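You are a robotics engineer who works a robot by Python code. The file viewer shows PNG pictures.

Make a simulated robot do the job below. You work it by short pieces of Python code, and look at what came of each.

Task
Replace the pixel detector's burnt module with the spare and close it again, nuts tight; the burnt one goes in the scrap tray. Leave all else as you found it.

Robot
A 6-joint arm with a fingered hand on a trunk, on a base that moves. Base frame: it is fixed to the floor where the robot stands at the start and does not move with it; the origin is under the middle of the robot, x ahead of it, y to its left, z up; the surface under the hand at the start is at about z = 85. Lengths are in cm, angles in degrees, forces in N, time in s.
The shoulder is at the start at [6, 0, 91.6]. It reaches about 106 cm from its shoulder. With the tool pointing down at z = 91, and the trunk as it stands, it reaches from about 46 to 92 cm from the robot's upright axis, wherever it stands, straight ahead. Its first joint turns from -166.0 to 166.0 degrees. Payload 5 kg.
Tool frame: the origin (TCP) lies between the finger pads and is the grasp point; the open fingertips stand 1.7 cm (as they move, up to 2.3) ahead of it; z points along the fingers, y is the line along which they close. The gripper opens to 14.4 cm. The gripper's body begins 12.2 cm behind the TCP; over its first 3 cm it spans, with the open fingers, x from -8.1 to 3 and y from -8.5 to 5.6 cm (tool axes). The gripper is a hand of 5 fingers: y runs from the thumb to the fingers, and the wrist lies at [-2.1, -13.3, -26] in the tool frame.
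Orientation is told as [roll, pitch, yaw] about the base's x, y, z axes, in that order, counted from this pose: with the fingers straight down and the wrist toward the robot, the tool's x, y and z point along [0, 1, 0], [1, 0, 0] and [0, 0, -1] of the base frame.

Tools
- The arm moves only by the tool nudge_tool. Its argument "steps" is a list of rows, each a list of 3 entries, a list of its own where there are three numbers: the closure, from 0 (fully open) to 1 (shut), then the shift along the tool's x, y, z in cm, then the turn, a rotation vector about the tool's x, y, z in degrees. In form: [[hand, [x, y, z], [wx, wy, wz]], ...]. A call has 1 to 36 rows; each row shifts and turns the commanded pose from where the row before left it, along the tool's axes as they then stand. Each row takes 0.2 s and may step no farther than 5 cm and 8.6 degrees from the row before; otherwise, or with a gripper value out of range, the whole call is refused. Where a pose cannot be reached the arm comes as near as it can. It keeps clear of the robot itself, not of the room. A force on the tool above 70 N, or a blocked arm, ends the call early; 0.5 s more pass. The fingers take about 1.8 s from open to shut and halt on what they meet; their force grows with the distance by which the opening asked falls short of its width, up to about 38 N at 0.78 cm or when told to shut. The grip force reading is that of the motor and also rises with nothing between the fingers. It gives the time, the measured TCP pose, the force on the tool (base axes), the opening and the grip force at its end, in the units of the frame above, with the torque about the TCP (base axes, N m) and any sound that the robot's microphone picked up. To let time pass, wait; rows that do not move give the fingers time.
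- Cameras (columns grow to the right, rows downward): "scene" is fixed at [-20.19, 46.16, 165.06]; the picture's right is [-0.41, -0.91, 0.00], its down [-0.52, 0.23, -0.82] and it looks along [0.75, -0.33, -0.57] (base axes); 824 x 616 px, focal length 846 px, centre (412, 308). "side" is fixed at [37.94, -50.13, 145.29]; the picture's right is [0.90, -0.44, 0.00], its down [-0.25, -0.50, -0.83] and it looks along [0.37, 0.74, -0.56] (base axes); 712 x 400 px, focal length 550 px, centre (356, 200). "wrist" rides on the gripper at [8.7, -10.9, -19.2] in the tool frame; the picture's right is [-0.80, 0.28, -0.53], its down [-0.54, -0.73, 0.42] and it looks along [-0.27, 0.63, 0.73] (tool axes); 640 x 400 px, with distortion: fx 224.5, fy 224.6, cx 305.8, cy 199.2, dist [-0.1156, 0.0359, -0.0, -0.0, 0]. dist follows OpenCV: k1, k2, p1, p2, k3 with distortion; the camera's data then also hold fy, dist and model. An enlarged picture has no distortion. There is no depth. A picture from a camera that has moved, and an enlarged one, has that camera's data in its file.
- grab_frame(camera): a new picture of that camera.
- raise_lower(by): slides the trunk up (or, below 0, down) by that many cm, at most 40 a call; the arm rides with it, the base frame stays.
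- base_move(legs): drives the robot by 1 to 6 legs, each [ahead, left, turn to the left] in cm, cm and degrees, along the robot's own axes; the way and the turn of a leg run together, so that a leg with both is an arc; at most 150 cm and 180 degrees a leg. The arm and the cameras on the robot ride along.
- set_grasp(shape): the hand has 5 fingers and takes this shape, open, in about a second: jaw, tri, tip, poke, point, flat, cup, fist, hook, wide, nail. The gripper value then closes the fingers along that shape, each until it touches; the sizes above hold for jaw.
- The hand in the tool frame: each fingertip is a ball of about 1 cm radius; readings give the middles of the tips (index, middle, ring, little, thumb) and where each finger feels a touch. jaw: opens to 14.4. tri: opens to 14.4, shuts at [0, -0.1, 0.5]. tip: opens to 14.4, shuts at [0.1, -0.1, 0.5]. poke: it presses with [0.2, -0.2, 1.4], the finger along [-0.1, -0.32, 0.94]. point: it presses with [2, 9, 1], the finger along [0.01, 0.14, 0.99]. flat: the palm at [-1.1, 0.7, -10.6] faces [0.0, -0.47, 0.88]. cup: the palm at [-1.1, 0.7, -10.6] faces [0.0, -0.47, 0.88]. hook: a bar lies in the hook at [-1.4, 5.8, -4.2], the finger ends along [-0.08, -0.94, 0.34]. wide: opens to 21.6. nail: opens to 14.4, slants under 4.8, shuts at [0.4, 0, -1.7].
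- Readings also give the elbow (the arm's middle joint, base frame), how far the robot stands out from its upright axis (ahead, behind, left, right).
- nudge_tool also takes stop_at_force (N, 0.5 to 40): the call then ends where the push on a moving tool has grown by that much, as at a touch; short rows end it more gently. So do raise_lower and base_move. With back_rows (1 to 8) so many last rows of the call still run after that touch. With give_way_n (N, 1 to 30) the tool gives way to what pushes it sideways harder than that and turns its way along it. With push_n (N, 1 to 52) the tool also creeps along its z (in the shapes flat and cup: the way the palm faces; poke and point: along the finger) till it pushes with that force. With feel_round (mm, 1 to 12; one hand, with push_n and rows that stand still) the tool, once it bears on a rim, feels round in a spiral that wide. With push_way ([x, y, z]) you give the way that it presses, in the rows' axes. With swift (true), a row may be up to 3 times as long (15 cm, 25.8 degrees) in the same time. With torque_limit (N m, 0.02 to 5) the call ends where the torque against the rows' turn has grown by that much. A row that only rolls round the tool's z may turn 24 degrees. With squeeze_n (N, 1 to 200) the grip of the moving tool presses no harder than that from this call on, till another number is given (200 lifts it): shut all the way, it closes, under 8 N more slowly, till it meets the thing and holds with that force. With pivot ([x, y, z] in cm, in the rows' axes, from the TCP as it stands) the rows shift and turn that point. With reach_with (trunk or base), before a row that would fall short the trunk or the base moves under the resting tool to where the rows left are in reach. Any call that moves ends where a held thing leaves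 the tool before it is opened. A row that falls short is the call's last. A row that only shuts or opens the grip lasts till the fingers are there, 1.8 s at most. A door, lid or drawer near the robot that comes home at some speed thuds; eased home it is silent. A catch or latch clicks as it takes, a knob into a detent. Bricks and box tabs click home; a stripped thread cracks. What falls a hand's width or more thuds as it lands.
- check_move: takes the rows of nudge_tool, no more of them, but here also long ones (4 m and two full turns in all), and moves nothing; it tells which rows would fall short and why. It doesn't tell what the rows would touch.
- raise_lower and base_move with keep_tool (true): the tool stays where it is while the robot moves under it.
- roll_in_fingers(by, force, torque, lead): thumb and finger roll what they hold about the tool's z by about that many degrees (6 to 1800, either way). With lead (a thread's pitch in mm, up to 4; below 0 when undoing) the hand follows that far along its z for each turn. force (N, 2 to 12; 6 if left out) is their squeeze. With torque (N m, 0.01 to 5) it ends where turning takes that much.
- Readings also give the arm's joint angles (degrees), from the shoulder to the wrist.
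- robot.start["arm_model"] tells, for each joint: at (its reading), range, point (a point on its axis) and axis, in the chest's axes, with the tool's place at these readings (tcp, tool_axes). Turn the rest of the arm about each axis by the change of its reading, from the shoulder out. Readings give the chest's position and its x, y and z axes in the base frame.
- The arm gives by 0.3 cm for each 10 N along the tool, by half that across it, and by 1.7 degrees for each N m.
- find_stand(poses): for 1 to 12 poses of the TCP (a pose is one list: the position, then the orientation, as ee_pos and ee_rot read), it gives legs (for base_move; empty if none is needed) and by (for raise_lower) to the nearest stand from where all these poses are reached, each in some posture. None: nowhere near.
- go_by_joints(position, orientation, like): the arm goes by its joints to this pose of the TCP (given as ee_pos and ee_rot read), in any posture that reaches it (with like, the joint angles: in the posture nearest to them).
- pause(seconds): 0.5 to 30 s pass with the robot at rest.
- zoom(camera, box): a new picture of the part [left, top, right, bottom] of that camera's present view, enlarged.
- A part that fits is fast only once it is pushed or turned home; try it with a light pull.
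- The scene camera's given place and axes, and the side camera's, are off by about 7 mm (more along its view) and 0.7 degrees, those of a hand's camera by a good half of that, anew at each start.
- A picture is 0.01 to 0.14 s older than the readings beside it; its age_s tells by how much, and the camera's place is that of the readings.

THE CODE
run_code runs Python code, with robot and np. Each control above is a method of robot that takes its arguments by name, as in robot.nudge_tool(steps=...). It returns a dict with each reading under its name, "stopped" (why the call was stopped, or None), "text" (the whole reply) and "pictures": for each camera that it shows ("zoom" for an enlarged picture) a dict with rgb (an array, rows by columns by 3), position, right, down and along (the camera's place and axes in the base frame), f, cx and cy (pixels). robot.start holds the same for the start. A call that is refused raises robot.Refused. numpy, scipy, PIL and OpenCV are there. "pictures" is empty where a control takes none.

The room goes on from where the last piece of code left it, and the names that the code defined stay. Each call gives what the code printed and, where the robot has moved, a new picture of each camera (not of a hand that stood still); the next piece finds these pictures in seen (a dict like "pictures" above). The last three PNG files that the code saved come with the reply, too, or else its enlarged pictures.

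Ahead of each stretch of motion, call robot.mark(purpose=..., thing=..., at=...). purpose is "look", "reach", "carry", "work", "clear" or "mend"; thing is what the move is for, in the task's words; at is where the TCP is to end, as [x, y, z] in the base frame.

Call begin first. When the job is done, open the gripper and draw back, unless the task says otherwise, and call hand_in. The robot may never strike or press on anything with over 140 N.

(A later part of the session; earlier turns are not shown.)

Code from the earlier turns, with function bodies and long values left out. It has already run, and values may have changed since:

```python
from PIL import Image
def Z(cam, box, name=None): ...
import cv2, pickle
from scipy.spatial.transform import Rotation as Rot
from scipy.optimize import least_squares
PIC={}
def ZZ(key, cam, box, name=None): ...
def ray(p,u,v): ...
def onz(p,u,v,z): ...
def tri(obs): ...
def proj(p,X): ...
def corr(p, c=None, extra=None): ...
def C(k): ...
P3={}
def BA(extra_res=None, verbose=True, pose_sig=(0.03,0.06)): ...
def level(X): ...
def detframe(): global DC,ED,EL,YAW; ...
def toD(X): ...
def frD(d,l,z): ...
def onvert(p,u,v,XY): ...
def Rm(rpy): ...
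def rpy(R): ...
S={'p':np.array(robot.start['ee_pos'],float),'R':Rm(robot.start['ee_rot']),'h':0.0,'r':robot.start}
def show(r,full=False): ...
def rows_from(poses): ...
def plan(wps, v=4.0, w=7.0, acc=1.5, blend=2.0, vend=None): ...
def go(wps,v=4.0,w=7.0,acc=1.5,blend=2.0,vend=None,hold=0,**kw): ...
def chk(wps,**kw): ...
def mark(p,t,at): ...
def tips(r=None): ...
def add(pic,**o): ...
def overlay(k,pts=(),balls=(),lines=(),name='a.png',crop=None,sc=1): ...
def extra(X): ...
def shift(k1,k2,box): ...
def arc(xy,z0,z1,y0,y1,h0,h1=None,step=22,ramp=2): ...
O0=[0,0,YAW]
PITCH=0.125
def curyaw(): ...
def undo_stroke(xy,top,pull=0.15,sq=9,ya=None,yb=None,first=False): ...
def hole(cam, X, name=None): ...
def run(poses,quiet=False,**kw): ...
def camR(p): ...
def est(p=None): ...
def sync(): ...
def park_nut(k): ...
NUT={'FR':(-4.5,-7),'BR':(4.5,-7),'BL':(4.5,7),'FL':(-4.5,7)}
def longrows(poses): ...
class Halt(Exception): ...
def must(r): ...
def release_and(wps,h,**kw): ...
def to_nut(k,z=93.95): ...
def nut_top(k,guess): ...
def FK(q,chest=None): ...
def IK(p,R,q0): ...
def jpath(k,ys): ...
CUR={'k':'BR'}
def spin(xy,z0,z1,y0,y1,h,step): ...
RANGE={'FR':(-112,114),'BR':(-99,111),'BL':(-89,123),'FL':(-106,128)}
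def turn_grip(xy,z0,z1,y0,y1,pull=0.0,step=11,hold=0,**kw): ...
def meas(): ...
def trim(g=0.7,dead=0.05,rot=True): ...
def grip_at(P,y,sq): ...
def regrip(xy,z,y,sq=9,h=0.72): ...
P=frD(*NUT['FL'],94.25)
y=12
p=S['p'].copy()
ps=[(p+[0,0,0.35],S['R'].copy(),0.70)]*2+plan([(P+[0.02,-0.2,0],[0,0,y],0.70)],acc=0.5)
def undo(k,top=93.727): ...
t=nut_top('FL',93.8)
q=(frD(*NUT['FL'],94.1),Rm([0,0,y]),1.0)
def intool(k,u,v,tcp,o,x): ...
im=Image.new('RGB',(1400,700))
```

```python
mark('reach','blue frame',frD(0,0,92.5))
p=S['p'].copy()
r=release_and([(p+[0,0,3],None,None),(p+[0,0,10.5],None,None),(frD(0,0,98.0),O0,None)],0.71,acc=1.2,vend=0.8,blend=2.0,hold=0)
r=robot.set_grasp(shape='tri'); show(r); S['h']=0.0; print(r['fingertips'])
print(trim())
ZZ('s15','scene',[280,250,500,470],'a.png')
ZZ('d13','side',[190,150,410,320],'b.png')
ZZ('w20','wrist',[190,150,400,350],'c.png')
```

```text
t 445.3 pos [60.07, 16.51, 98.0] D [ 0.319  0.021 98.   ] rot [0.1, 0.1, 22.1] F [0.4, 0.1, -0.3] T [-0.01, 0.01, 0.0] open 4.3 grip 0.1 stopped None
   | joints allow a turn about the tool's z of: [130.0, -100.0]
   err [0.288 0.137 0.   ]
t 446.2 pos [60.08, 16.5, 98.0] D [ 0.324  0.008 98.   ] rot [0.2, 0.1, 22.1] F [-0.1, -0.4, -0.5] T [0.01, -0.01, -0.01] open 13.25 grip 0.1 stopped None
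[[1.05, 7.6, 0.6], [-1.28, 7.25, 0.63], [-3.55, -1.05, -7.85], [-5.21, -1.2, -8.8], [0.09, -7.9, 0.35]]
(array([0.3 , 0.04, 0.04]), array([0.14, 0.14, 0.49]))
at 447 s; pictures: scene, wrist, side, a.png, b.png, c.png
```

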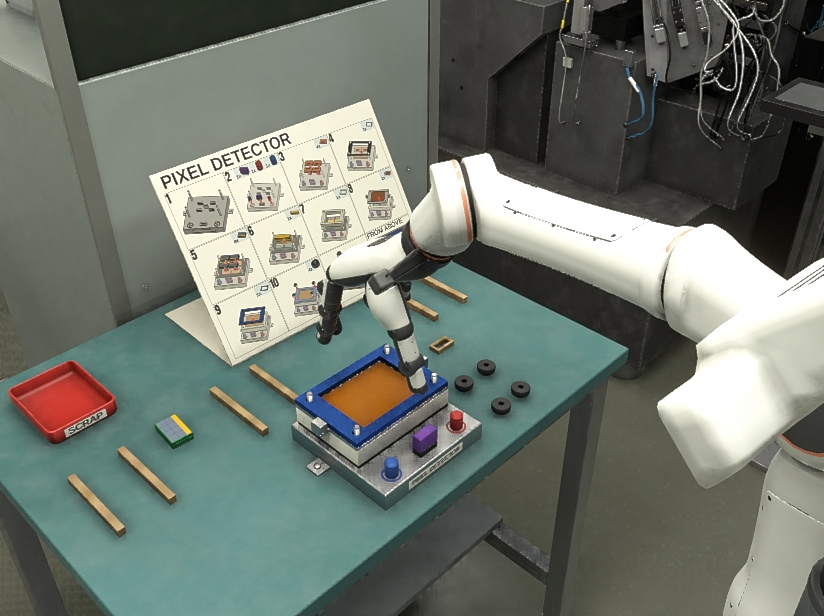

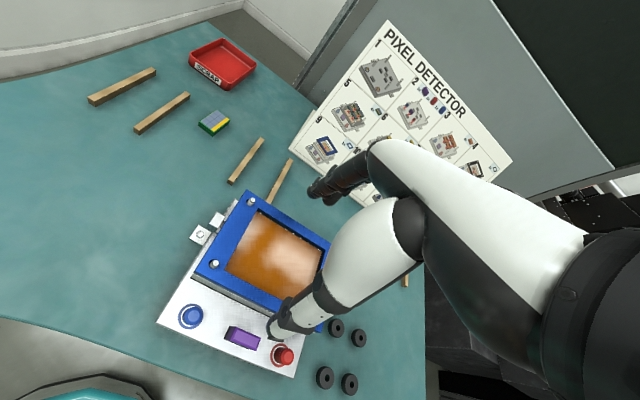

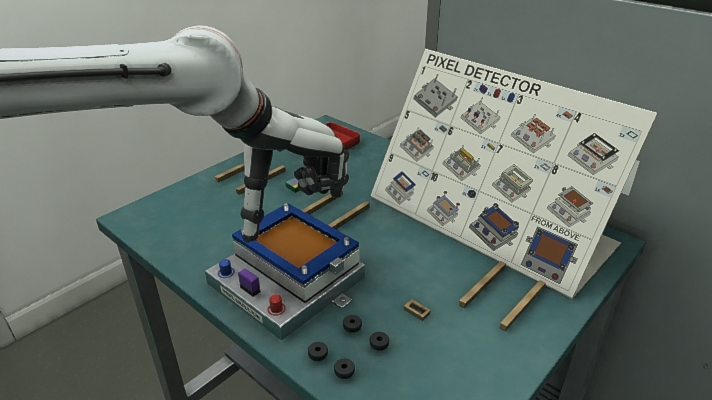

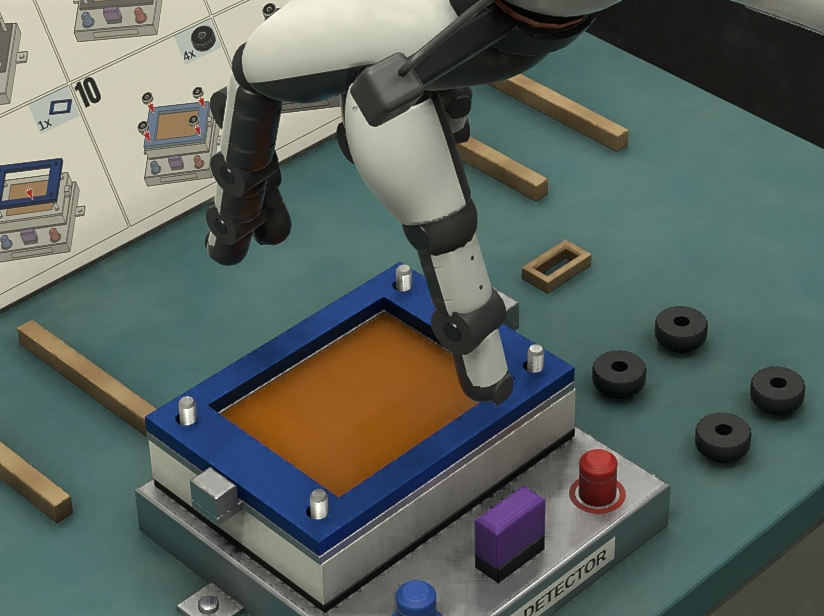

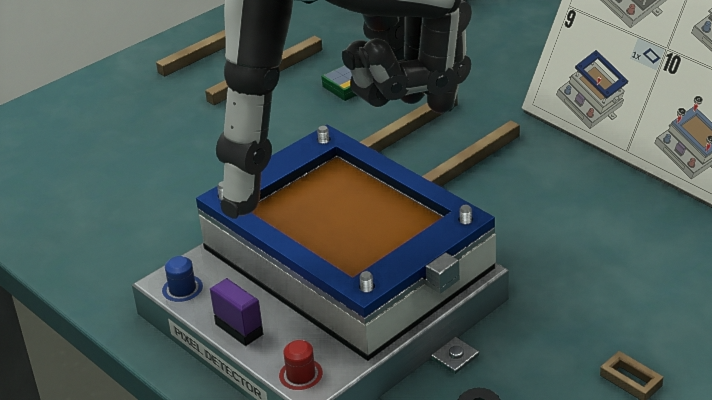

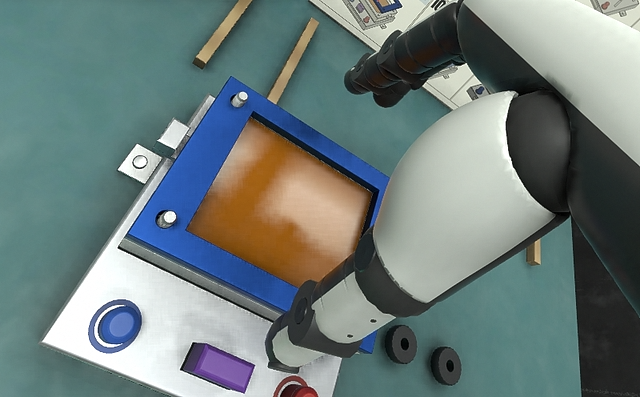

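```python
from scipy.ndimage import map_coordinates as mc
def basecam(cam): return corr(dict(robot.start['pictures'][cam],cam=cam))
def look(cam,X,half,key=None,name=None):
    # enlargement about the point X, half cm to each side
    if cam=='wrist':
        b=corr(dict(robot.grab_frame(camera='wrist')['pictures']['wrist'],cam='wrist'))
    else: b=basecam(cam)
    H,W=b['rgb'].shape[:2]; u,v=proj(b,X); w=max(half*b['f']/np.linalg.norm(np.array(X)-b['position']),W/12.); h=w*H/W
    u=np.clip(u,w,W-w); v=np.clip(v,h,H-h); key=key or 'k_'+cam
    ZZ(key,cam,[int(u-w),int(v-h),int(u+w),int(v+h)],name); return key
def rect(a,b,z,c=(0,0)):
    P=[np.array([c[0]+s*a/2,c[1]+t*b/2,z]) for s,t in ((-1,-1),(-1,1),(1,1),(1,-1))]
    return [(P[i],P[(i+1)%4]) for i in range(4)]
def Dpose(x):
    # x: d, l, z, turns about d, l, z (deg) in the detector's axes
    B=np.array([ED,EL,[0,0,1]]).T
    return frD(x[0],x[1],x[2]), B@Rot.from_euler('xyz',x[3:6],degrees=True).as_matrix()
def fit(model,x0,keys,wins=(10,6,3,2),free=None,prior=None,draw=None,n=30,minc=6,test=None,verbose=True):
    x=np.array(x0,float); free=list(range(len(x))) if free is None else free
    G={k:cv2.GaussianBlur(PIC[k]['rgb'].astype(np.float32),(0,0),0.8) for k in keys}; Q={k:C(k) for k in keys}
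    tt=np.linspace(0.06,0.94,n)[:,None]
    def pts(x):
        t,R=Dpose(x); E=model(x); A=np.concatenate([a+(b-a)*tt for a,b in E]); D=np.concatenate([np.tile((b-a)/np.linalg.norm(b-a),(n,1)) for a,b in E])
        return A@R.T+t,D@R.T
    for w in wins:
        A,D=pts(x); obs=[]
        for k in keys:
            q=Q[k]; uv=proj(q,A); d=proj(q,A+0.05*D)-uv; d/=np.linalg.norm(d,axis=1)[:,None]; nn=np.stack([-d[:,1],d[:,0]],1)
            s=np.arange(-w-1,w+1.01,0.25); H,W=G[k].shape[:2]
            prof=0
            for o in (-2,0,2):
                U=uv[:,None,:]+s[None,:,None]*nn[:,None,:]+o*d[:,None,:]
                prof=prof+np.stack([mc(G[k][...,c],[U[...,1],U[...,0]],order=1,mode='nearest') for c in range(3)],-1)/3
            g=np.linalg.norm(prof[:,8:]-prof[:,:-8],axis=-1); sc=s[4:-4]
            j=(g*np.exp(-0.5*(sc/(1.2*w))**2)).argmax(1); gm=g[np.arange(len(j)),j]
            ok=(gm>minc)&(j>0)&(j<len(sc)-1)&(uv[:,0]>3)&(uv[:,0]<W-3)&(uv[:,1]>3)&(uv[:,1]<H-3)
            if test is not None:
                ii=np.arange(len(j)); e=uv+sc[j][:,None]*nn
                c1=np.stack([mc(G[k][...,c],[(e+3*nn)[:,1],(e+3*nn)[:,0]],order=1,mode='nearest') for c in range(3)],-1); c2=np.stack([mc(G[k][...,c],[(e-3*nn)[:,1],(e-3*nn)[:,0]],order=1,mode='nearest') for c in range(3)],-1)
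                ok&=test(c1)|test(c2)
            obs.append((k,np.where(ok)[0],(uv+sc[j][:,None]*nn)[ok],nn[ok]))
        def res(y):
            z=x.copy(); z[free]=y; A,_=pts(z)
            r=[((proj(Q[k],A[i])-e)*nn).sum(1) for k,i,e,nn in obs if len(i)]
            if prior is not None: r.append((z-np.array(x0))[free]/np.array(prior)[free])
            return np.concatenate(r)
        s=least_squares(res,x[free],loss='cauchy',f_scale=max(0.5,w/5)); x[free]=s.x
    r=res(x[free])
    if verbose: print('fit',np.round(x,3),'n',[len(o[1]) for o in obs],'inl %.2f'%np.mean(abs(r)<1),'med %.2f'%np.median(abs(r)))
    if draw:
        t,R=Dpose(x)
        for k,nm in zip(keys,draw): overlay(k,lines=[[R@a+t,R@b+t] for a,b in model(x)],name=nm)
    return x
isblue=lambda c:(c[:,2]>c[:,0]*1.8+8)&(c[:,2]>c[:,1]*1.25)
ks=[look('scene',frD(0,0,92),11.5),look('side',frD(0,0,92),13)]
print([toD(onz(C('s1'),*uv,92.2)) for uv in [(66,143),(436,411)]],toD(onz(C('s2'),126,155,92.2)))
mb=lambda x:rect(x[6],x[7],0)+rect(x[8],x[9],0)
xb=fit(mb,[0,0.1,92.2,0,0,0,11.9,16.6,8.2,11.2],ks,test=isblue,draw=['a.png','b.png'],wins=(8,5,3,2))
```

```text
[array([ 5.953,  8.258, 92.2  ]), array([-5.96 ,  8.266, 92.2  ])] [ 4.51  -5.729 92.2  ]
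fit [ 0.082  0.069 92.221  0.087 -0.113  0.08  11.962 16.571  7.523 11.444] n [156, 167] inl 0.98 med 0.24
at 449 s; pictures: a.png, b.png
```

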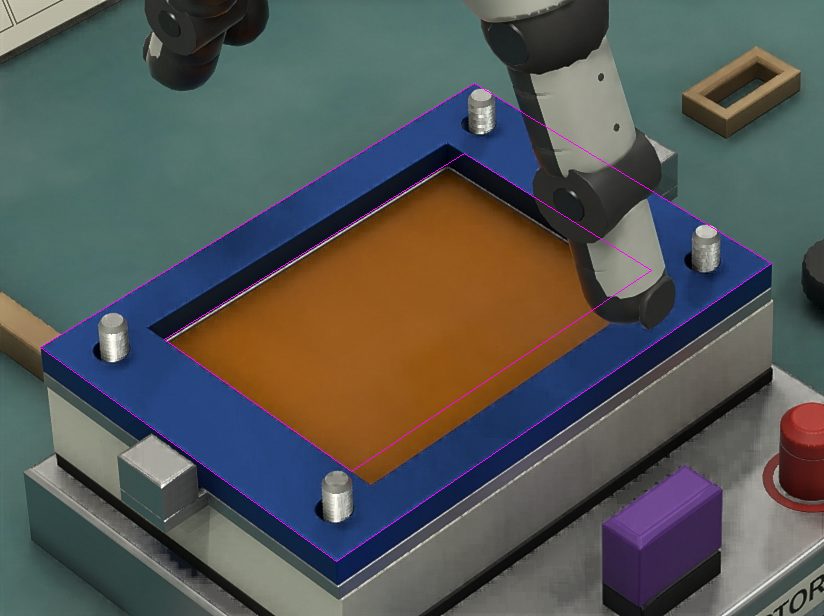

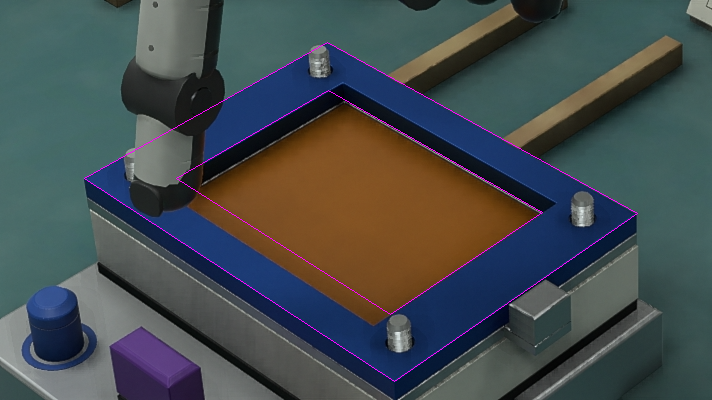

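```python
xb=fit(mb,[0.08,0.07,92.2,0,0,0,11.96,16.57,9.0,11.45],ks,test=isblue,wins=(4,3,2))
BLUE=rect(xb[6],xb[7],0)+rect(xb[8],xb[9],0); XB0=xb[:6].copy()
P=frD(0.15,0.15,92.45)
r=must(go([(P+[0,0,2.5],O0,0.04),(P,O0,0.04)],acc=1.0,vend=0.5,blend=1.0,hold=2))
print(r['fingertips']); print(trim())
r=must(run([(P,Rm(O0),0.08)]+[(P,Rm(O0),1.0)]*4,squeeze_n=12)); print(r['fingertips'])
ks=[look('scene',frD(0,0,92),11.5),look('side',frD(0,0,92),13)]
x=fit(lambda x:BLUE,XB0,ks,test=isblue,draw=['a.png','b.png'],wins=(8,5,3,2))
```

```text
fit [ 0.077  0.069 92.221  0.091 -0.1    0.059 11.966 16.57   9.024 11.445] n [198, 215] inl 0.99 med 0.26
t 452.9 pos [59.59, 16.6, 92.45] D [-0.094  0.282 92.45 ] rot [0.2, 0.1, 21.6] F [-0.4, -1.2, -1.3] T [0.0, -0.02, -0.04] open 13.72 grip 0.1 stopped None
   | mean force: [-0.25, -0.23, 0.4]
   | joints allow a turn about the tool's z of: [140.0, -110.0]
   err [-0.276  0.032  0.   ]
[[1.2, 7.59, 0.66], [-1.23, 7.94, 0.57], [-3.55, -1.05, -7.85], [-5.21, -1.2, -8.8], [0.02, -8.14, 0.27]]
(array([-0.18,  0.05, -0.01]), array([ 0.13,  0.15, -0.  ]))
t 455.2 pos [59.96, 16.66, 92.35] D [ 0.272  0.201 92.35 ] rot [0.2, 0.1, 21.6] F [-1.2, -0.8, -0.7] T [0.04, -0.05, -0.01] open 11.49 grip 12.0 stopped None
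   | mean force: [-0.37, -0.13, -0.21]
   | touch: [[1.15, 5.94, 0.59], [-1.21, 5.85, 0.6], -, -, [-0.01, -6.11, 0.22]]
   | joints allow a turn about the tool's z of: [140.0, -110.0]
   err [ 0.094  0.092 -0.1  ]
[[1.18, 6.71, 0.61], [-1.2, 6.72, 0.66], [-3.49, -0.92, -8.75], [-5.13, -0.93, -9.54], [-0.02, -6.83, 0.38]]
fit [ 0.089  0.072 92.215  0.1   -0.072  0.022] n [179, 168] inl 0.97 med 0.25
at 455 s; pictures: scene, wrist, side, a.png, b.png
```

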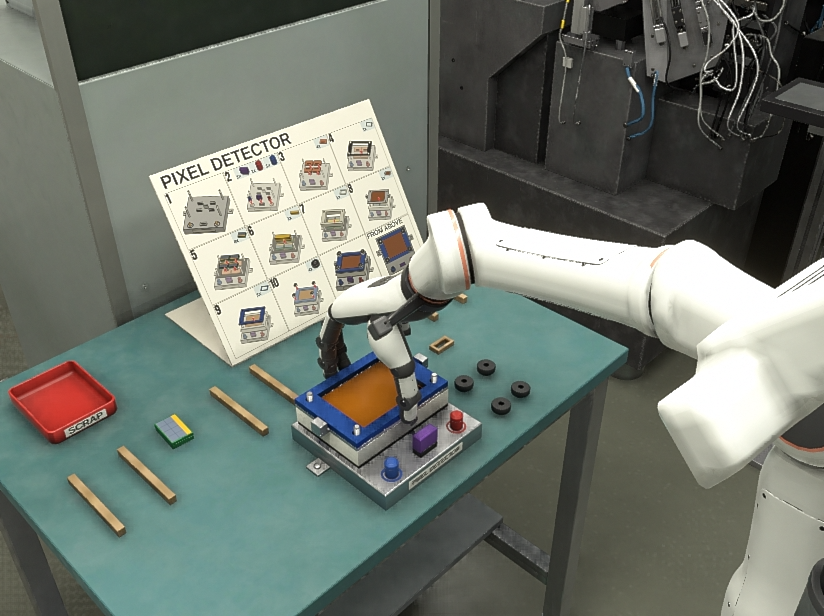

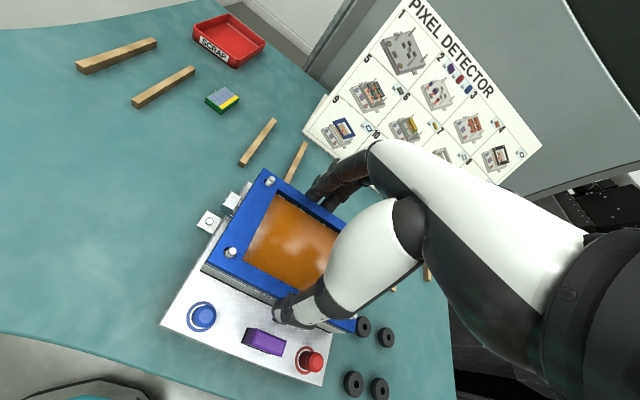

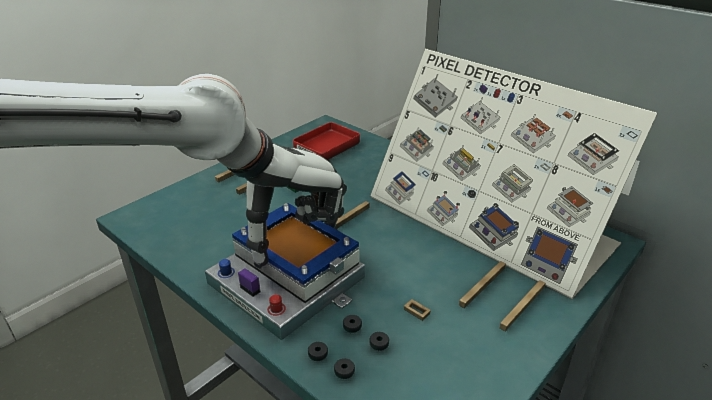

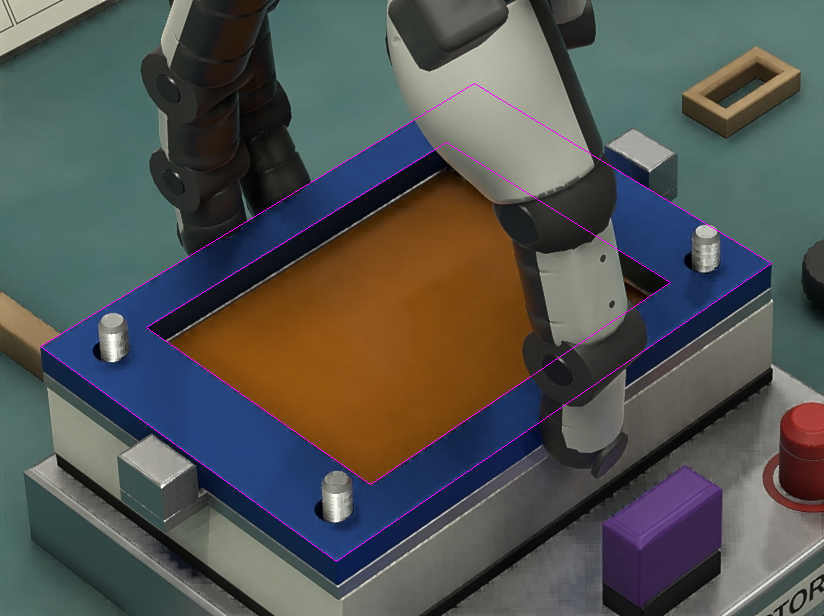

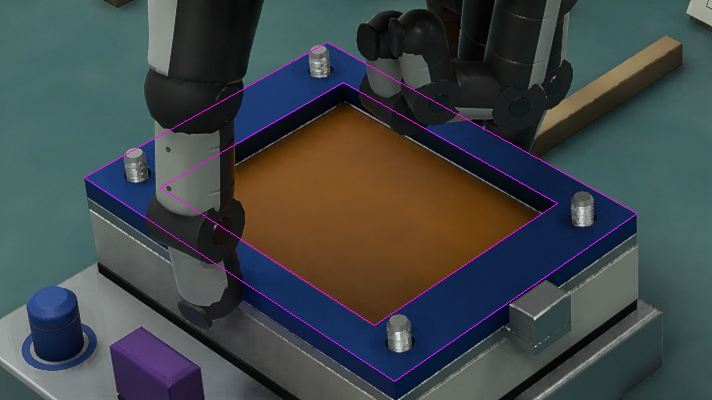

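```python
GB={'p':S['p'].copy(),'R':S['R'].copy()}
mark('carry','blue frame',frD(16.2,6.4,87.3))
r=must(go([(S['p']+[0,0,2.4],None,None)],v=0.6,acc=0.25,vend=0.4,hold=2,stop_at_force=14))
ks=[look('scene',frD(0,0,93.5),12),look('side',frD(0,0,93.5),14)]
x=fit(lambda x:BLUE,XB0+[0,0,2.35,0,0,0],ks,test=isblue,draw=['a.png','b.png'],wins=(12,8,5,3,2))
```

```text
t 457.0 pos [59.92, 16.52, 94.76] D [ 0.183  0.086 94.76 ] rot [0.1, 0.1, 21.6] F [-0.2, -0.5, -1.9] T [-0.03, 0.0, -0.03] open 11.47 grip 12.3 stopped None
   | mean force: [0.4, 0.14, -1.81]
   | touch: [[1.26, 5.91, 0.62], [-1.25, 5.88, 0.61], -, -, [0.04, -6.1, 0.22]]
   | joints allow a turn about the tool's z of: [140.0, -110.0]
   err [ 0.054 -0.048 -0.09 ]
fit [ 0.13   0.063 94.686  0.065  0.046  0.061] n [177, 186] inl 0.98 med 0.24
at 457 s; pictures: scene, wrist, side, a.png, b.png
```

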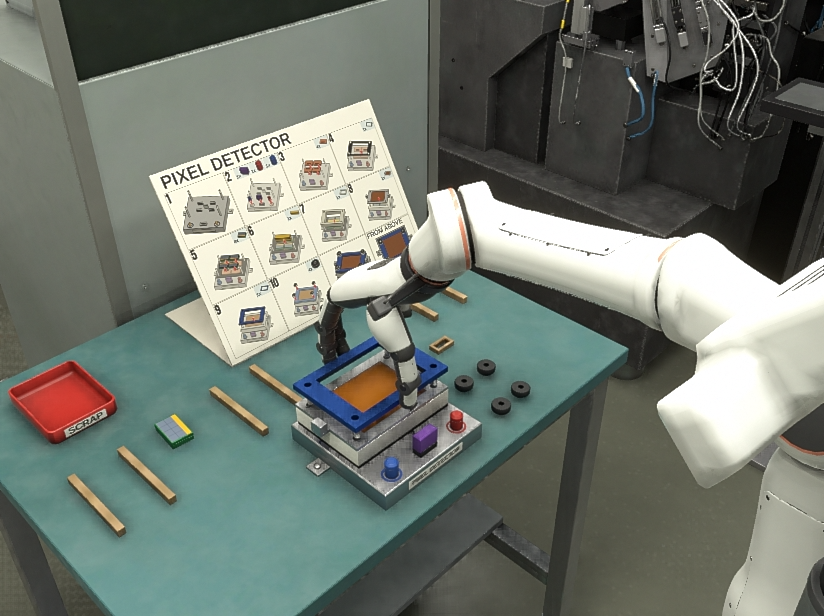

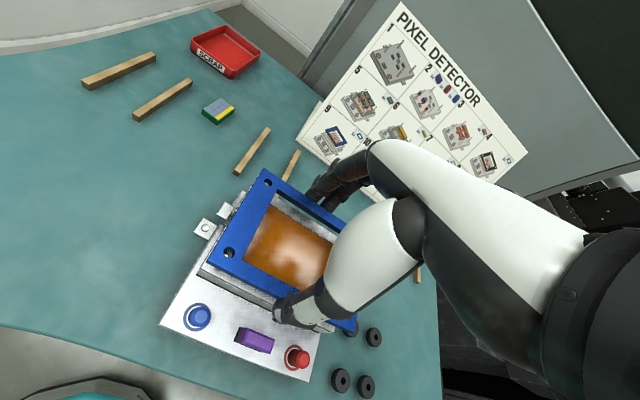

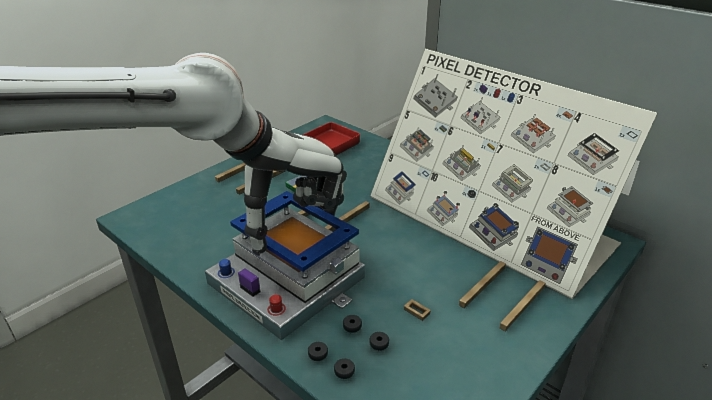

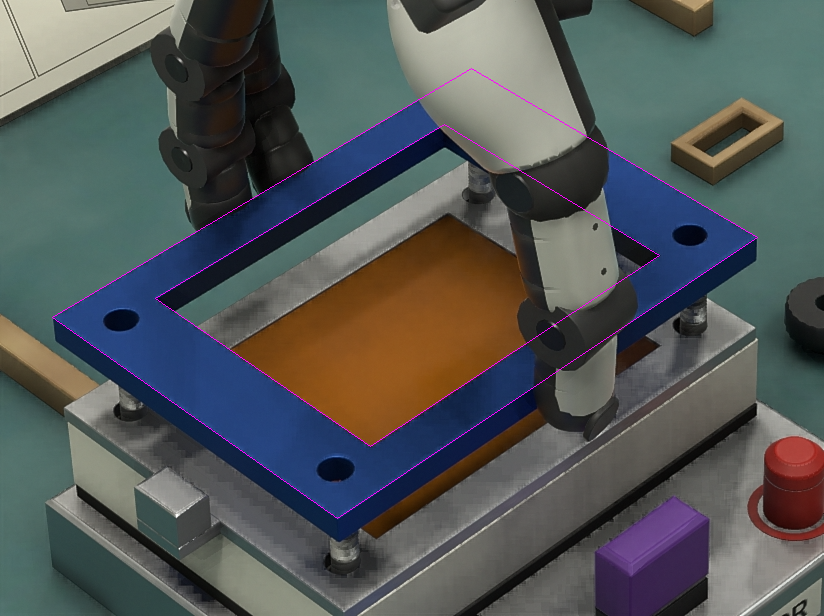

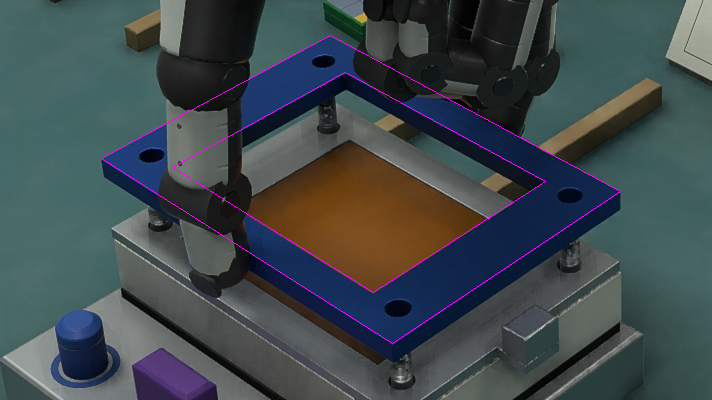

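```python
sc,sd_=basecam('scene'),basecam('side')
for a,b in (((232,364),(371,194)),((428,266),(572,298)),((149,176),(425,49)),((370,99),(657,112))): X,e=tri([(sc,*a),(sd_,*b)]); print('sheet',toD(X),e)
for k in ['M1fl','M1fr','M2fl','M2fr','spFL','spFR','spNR','spNL','restBR','restFL']: print(k,toD(P3[k]))
print([toD(onz(C('s5'),*uv,86.2)) for uv in [(579,390),(609,371)]])
print([toD(onz(C('s4'),*uv,86.2)) for uv in [(373,88),(413,65),(682,384),(724,359),(74,256),(117,232),(375,577),(419,548)]])
```

```text
sheet [24.985  5.645 85.984] [0.07, 0.07]
sheet [ 24.414 -36.159  84.791] [0.245, 0.245]
sheet [ 39.824   5.321 111.624] [0.028, 0.028]
sheet [ 38.626 -36.688 111.735] [0.067, 0.067]
M1fl [22.21  11.508 86.188]
M1fr [22.214 10.53  86.189]
M2fl [22.191  4.509 86.193]
M2fr [22.182  3.537 86.215]
spFL [21.451 20.93  86.201]
spFR [21.188 17.791 86.216]
spNR [16.245 18.175 86.212]
spNL [16.479 21.343 86.228]
restBR [  6.966 -21.756  85.848]
restFL [  5.055 -18.231  85.786]
[array([ 9.791, 11.498, 86.2  ]), array([ 9.804, 10.501, 86.2  ])]
[array([20.694, 27.019, 86.2  ]), array([20.706, 26.033, 86.2  ]), array([ 8.345, 27.002, 86.2  ]), array([ 8.314, 26.02 , 86.2  ]), array([20.716, 34.021, 86.2  ]), array([20.708, 33.048, 86.2  ]), array([ 8.334, 34.009, 86.2  ]), array([ 8.366, 33.021, 86.2  ])]
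at 457 s; pictures: none, as the robot has not moved
```

```python
off=S['p']-frD(x[0],x[1],x[2]); print(off)
Pm=frD(16.2,6.1,87.0)+off
p=S['p'].copy()
r=must(go([(p+[0,0,1.5],None,None),(Pm+[0,0,9.2]-1.0*ED,None,None),(Pm+[0,0,3],None,None),(Pm+[0,0,0.4],None,None)],v=3.0,acc=0.9,vend=0.4,blend=1.5,hold=1))
ks=[look('scene',frD(16.2,6.1,87.4),12),look('side',frD(16.2,6.1,87.4),14)]
x=fit(lambda x:BLUE,[16.2,6.1,87.4,0,0,0],ks,test=isblue,draw=['a.png','b.png'],wins=(14,8,5,3,2))
```

```text
[-0.014  0.088  0.164]
t 460.3 pos [72.64, 28.38, 87.73] D [16.381  6.416 87.73 ] rot [0.2, 0.2, 21.6] F [-0.1, -0.3, -2.1] T [-0.02, -0.03, -0.04] open 11.74 grip 12.3 stopped None
   | touch: [[1.17, 6.01, 0.62], [-1.18, 6.09, 0.67], -, -, [0.05, -6.09, 0.37]]
   | joints allow a turn about the tool's z of: [90.0, -80.0]
   err [0.066 0.272 0.166]
fit [16.361  6.287 87.426  0.092 -0.122 -0.038] n [194, 192] inl 0.99 med 0.24
at 460 s; pictures: scene, wrist, side, a.png, b.png
```

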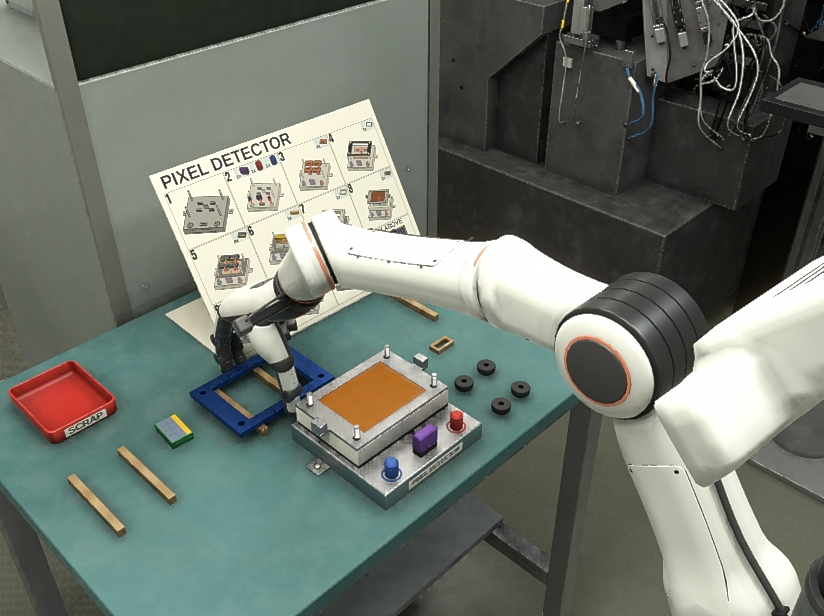

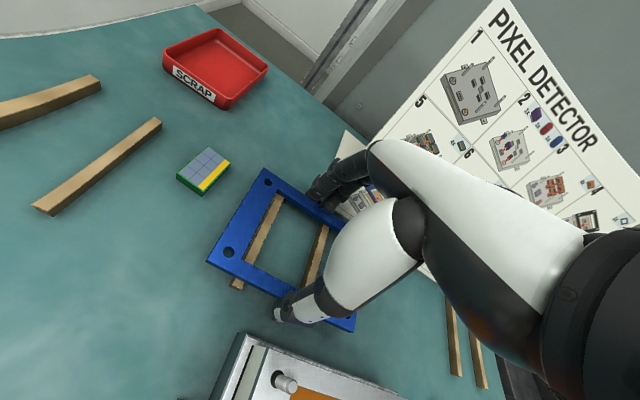

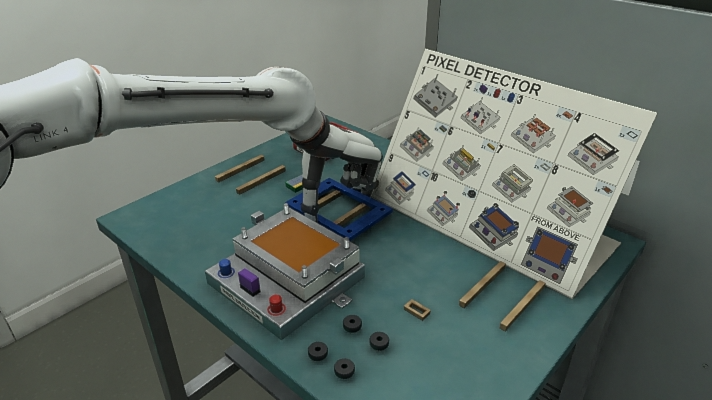

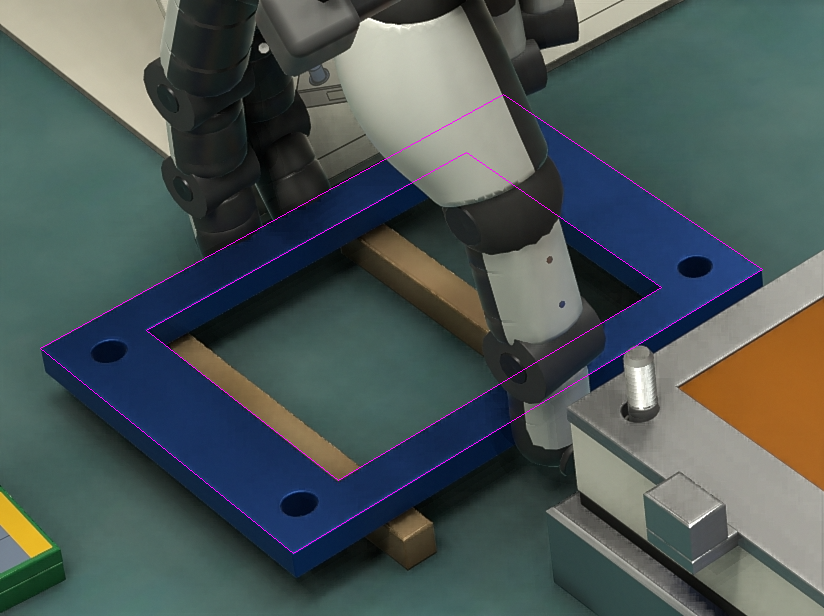

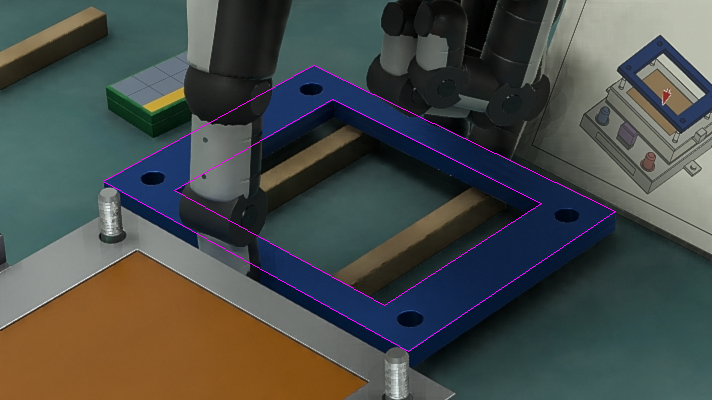

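```python
r=must(go([(S['p']+[0,0,-0.46]-0.2*ED-0.15*EL,None,None)],v=0.3,acc=0.3,hold=3))
ks=[look('scene',frD(16.2,6.1,87.0),12),look('side',frD(16.2,6.1,87.0),14)]
XBM=fit(lambda x:BLUE,[16.2,6.1,87.0,0,0,0],ks,test=isblue,wins=(10,5,3,2)); PBM=S['p'].copy()
isor=lambda c:(c[:,0]>c[:,2]*2.2+15)&(c[:,0]>c[:,1]*1.35)
ks=[look('scene',frD(0,0,91.4),11.5),look('side',frD(0,0,91.4),13)]
print(toD(onz(C('s2'),126,186,91.4)))
mw=lambda x:rect(x[6],x[7],0)+rect(x[8],x[9],0)
xw=fit(mw,[0,0,91.42,0,0,0,11.96,16.57,8.8,11.25],ks,draw=['a.png','b.png'],wins=(5,4,3,2))
```

```text
t 461.5 pos [72.47, 28.1, 87.27] D [16.12   6.218 87.27 ] rot [0.2, 0.1, 21.6] F [1.1, 1.0, 2.7] T [0.01, -0.03, -0.01] open 11.7 grip 11.7 stopped None
   | mean force: [1.26, 0.21, 1.9]
   | touch: [[1.2, 6.02, 0.61], [-1.21, 5.96, 0.64], -, -, [-0.03, -5.99, 0.3]]
   | joints allow a turn about the tool's z of: [90.0, -80.0]
   err [0.026 0.205 0.166]
fit [16.088  6.176 87.164  0.146 -0.064 -0.082] n [191, 167] inl 0.97 med 0.24
[ 4.417 -5.611 91.4  ]
fit [ 0.069  0.079 91.324  0.112 -0.081  0.062 11.966 16.577  9.042 11.46 ] n [233, 232] inl 0.98 med 0.25
at 462 s; pictures: scene, wrist, side, a.png, b.png
```

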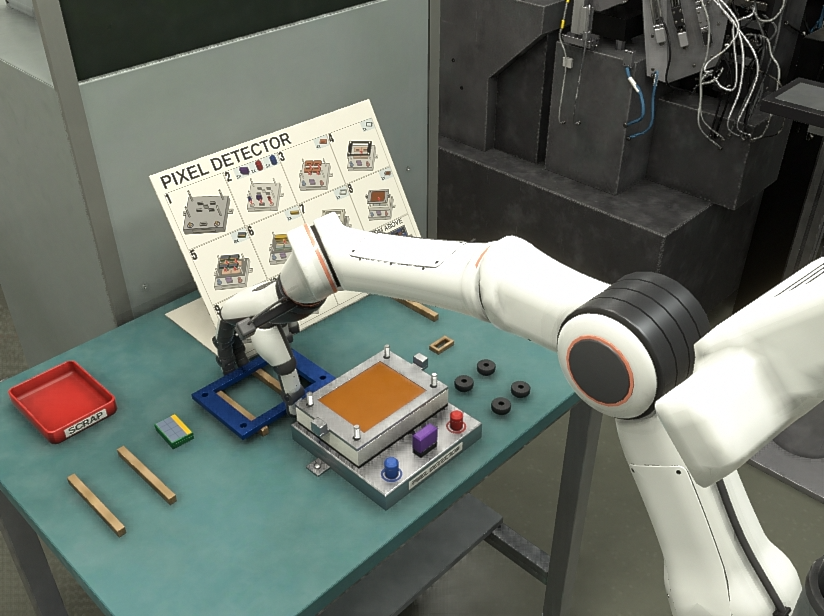

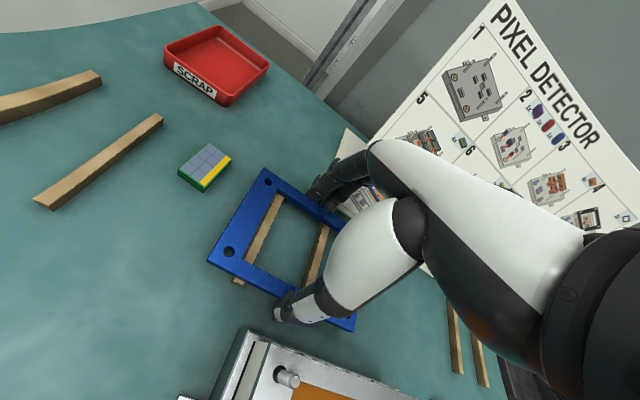

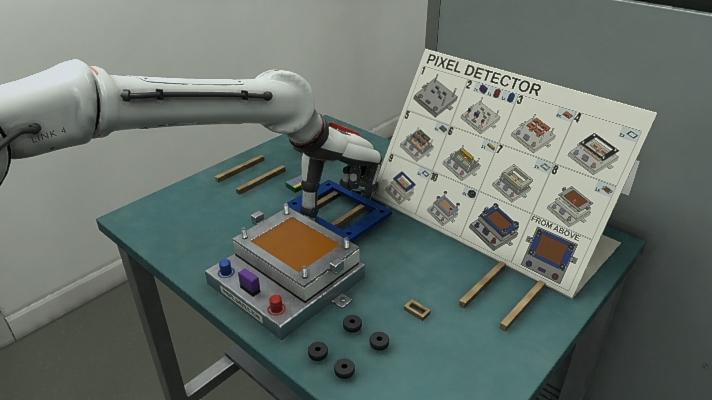

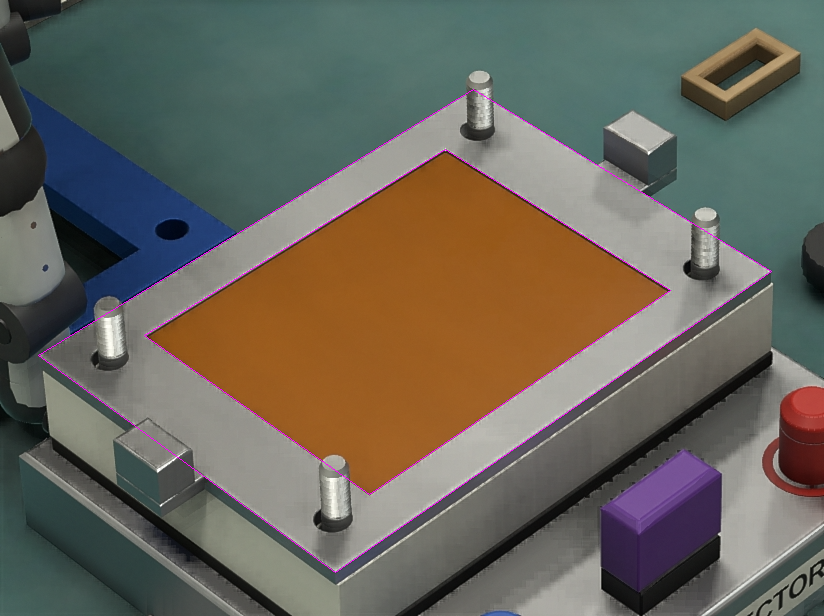

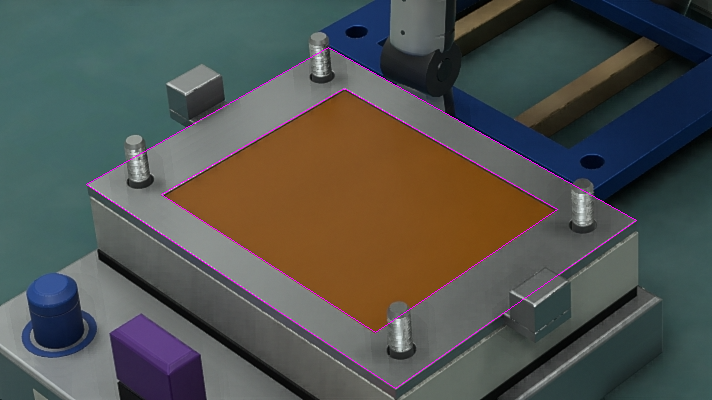

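```python
WIN=rect(xw[6],xw[7],0)+rect(xw[8],xw[9],0); XW0=xw[:6].copy()
def tilt(pitch=0,roll=0,yaw=0):
    # pitch>0 lifts the far (finger) side
    return Rot.from_rotvec(np.radians(-pitch*EL+roll*ED)).as_matrix()@Rm([0,0,YAW+yaw])
RW=tilt(1.0)
P=frD(0.25,0.1,91.68); mark('reach','window',P)
p=S['p'].copy()
r=release_and([(p+[0,0,3],None,None),(p+[0,0,10]-1.5*ED,None,None),(P+[0,0,5.5],RW,None),(P+[0,0,1.6],RW,None)],0.09,acc=1.0,vend=0.5,blend=1.5,hold=1)
print(r['fingertips'], [toD(t) for t in tips()[[0,1,4]]]); print(trim())
ks=[look('scene',frD(16.2,6.1,87.0),12),look('side',frD(16.2,6.1,87.0),14)]
XBM=fit(lambda x:BLUE,XBM,ks,test=isblue,wins=(6,5,3,2))
look('scene',frD(-3,0,92),11,name='a.png');look('side',frD(-3,0,92),13,name='b.png')
```

```text
t 466.8 pos [59.96, 16.57, 93.17] D [ 0.238  0.117 93.17 ] rot [0.2, -0.7, 21.6] F [-0.2, -0.4, 0.4] T [0.02, 0.01, -0.02] open 13.18 grip 0.0 stopped None
   | joints allow a turn about the tool's z of: [140.0, -110.0]
   err [-0.017  0.012 -0.11 ]
[[1.33, 7.56, 0.62], [-1.16, 7.52, 0.66], [-3.46, -1.02, -7.84], [-5.2, -1.23, -8.82], [0.01, -7.7, 0.36]] [array([ 7.807,  1.443, 92.647]), array([ 7.765, -1.047, 92.598]), array([-7.457,  0.136, 92.716])]
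(array([ 0.01,  0.06, -0.06]), array([ 0.04,  0.33, -0.01]))
fit [16.07   6.176 87.168  0.148 -0.05   0.031] n [232, 139] inl 0.97 med 0.22
at 467 s; pictures: scene, wrist, side, a.png, b.png
```

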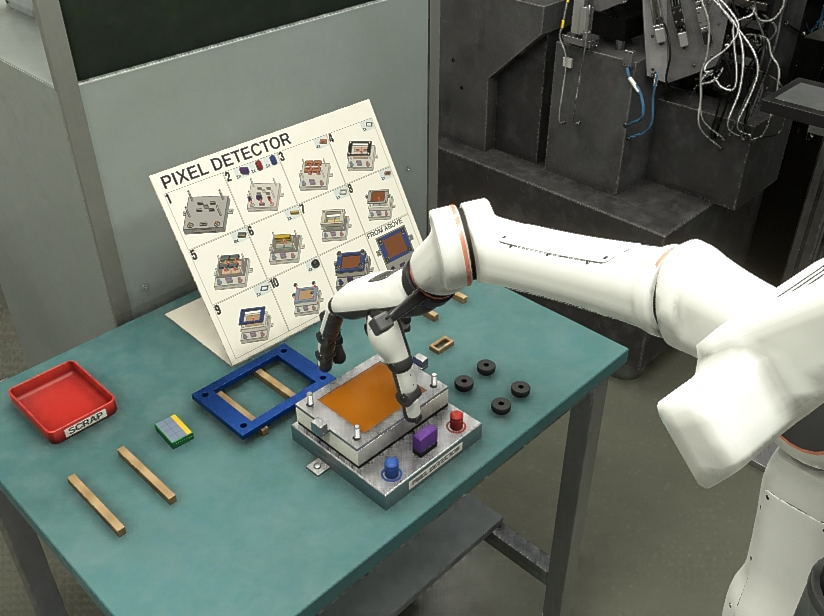

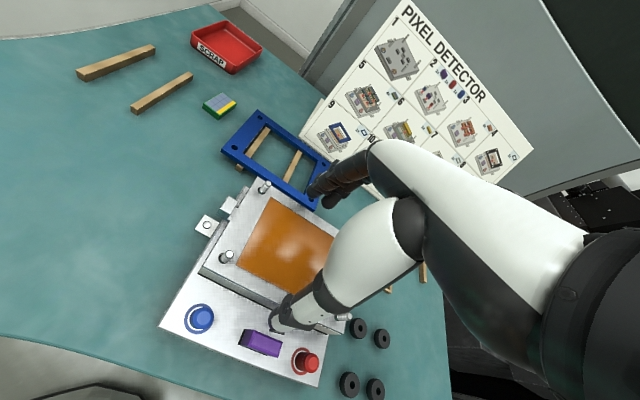

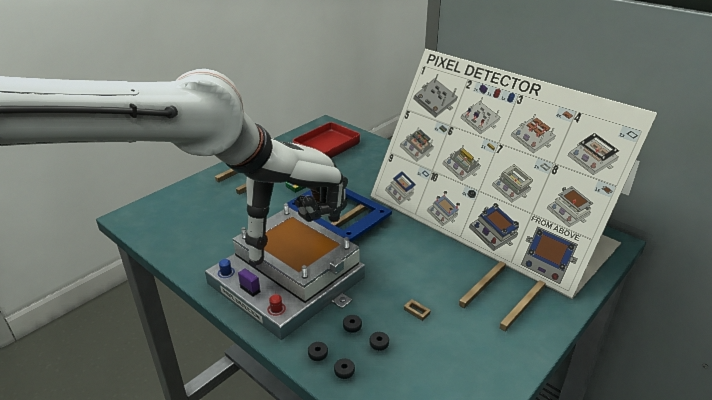

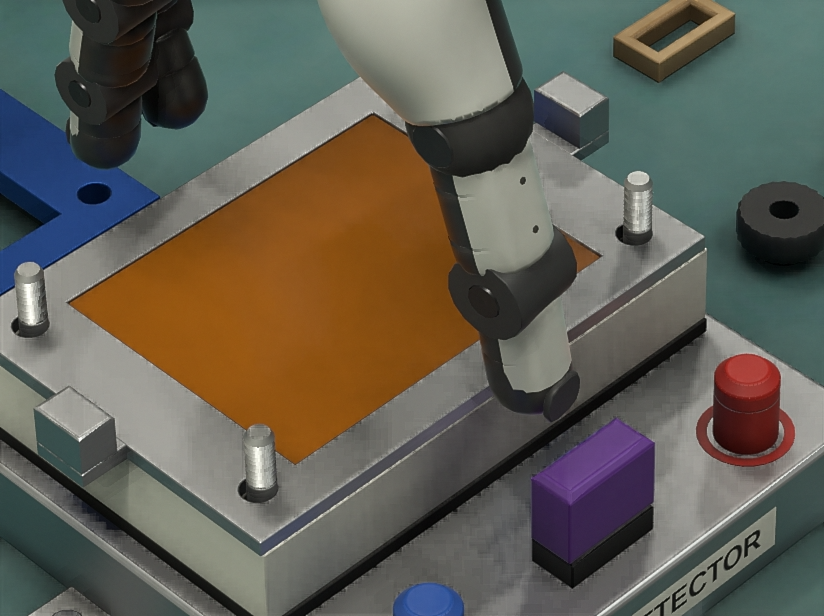

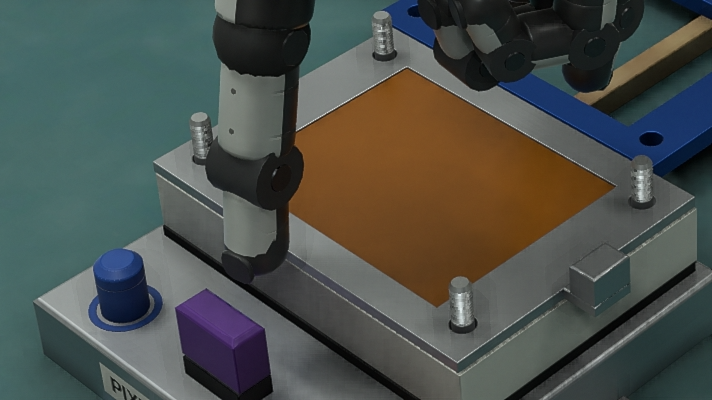

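```python
P=frD(0.25,0.1,91.68)
r=must(go([(P,RW,0.10)],v=0.8,acc=0.5,vend=0.3,hold=1)); print([toD(t) for t in tips()[[0,1,4]]], est()[0])
P=frD(0.15,0.1,91.68)
r=must(run([(P,RW,0.12)]+[(P,RW,1.0)]*4,squeeze_n=10)); print([toD(t) for t in tips()[[0,1,4]]])
mark('carry','window',frD(14.6,32.0,87.0))
r=must(go([(S['p']+[0,0,0.7],None,None)],v=0.35,acc=0.2,vend=0.4,hold=3,stop_at_force=12))
ks=[look('scene',frD(0,0,91.4),11.5),look('side',frD(0,0,91.4),13)]
x=fit(lambda x:WIN,XW0+[0,0,0.68,0,0,0],ks,draw=['a.png','b.png'],wins=(6,4,3,2))
```

```text
t 467.8 pos [59.73, 16.46, 91.65] D [-0.016  0.1   91.65 ] rot [0.1, -0.9, 21.6] F [0.3, 0.1, -0.2] T [-0.02, 0.01, 0.02] open 13.1 grip 0.1 stopped None
   | joints allow a turn about the tool's z of: [150.0, -110.0]
   err [-0.247 -0.098 -0.03 ]
[array([ 7.523,  1.324, 91.21 ]), array([ 7.501, -1.036, 91.176]), array([-7.709,  0.118, 91.169])] [59.75  16.505 91.373]
t 469.7 pos [59.74, 16.47, 91.7] D [-0.003  0.106 91.7  ] rot [0.2, -0.9, 21.5] F [-0.7, -0.5, 0.9] T [0.05, -0.04, -0.06] open 11.79 grip 9.8 stopped None
   | mean force: [-0.42, 0.02, 0.14]
   | touch: [[1.35, 5.95, 0.47], [-1.13, 5.87, 0.67], -, -, [0.03, -6.12, 0.36]]
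   | joints allow a turn about the tool's z of: [150.0, -110.0]
   err [-0.144 -0.051  0.02 ]
[array([ 6.718,  1.35 , 91.25 ]), array([ 6.782, -1.1  , 91.252]), array([-6.926,  0.085, 91.171])]
t 471.0 pos [59.81, 16.42, 92.31] D [ 0.044  0.033 92.31 ] rot [0.1, -0.7, 21.6] F [0.0, -0.1, -1.6] T [-0.02, 0.03, 0.01] open 11.74 grip 10.2 stopped None
   | mean force: [-0.06, 0.08, -1.47]
   | touch: [[1.35, 5.9, 0.65], [-1.23, 5.92, 0.59], -, -, [0.04, -6.1, 0.25]]
   | joints allow a turn about the tool's z of: [150.0, -110.0]
   err [-0.074 -0.101 -0.07 ]
fit [ 0.005  0.003 92.034  0.071  0.064  0.058] n [189, 183] inl 0.94 med 0.25
at 471 s; pictures: scene, wrist, side, a.png, b.png
```

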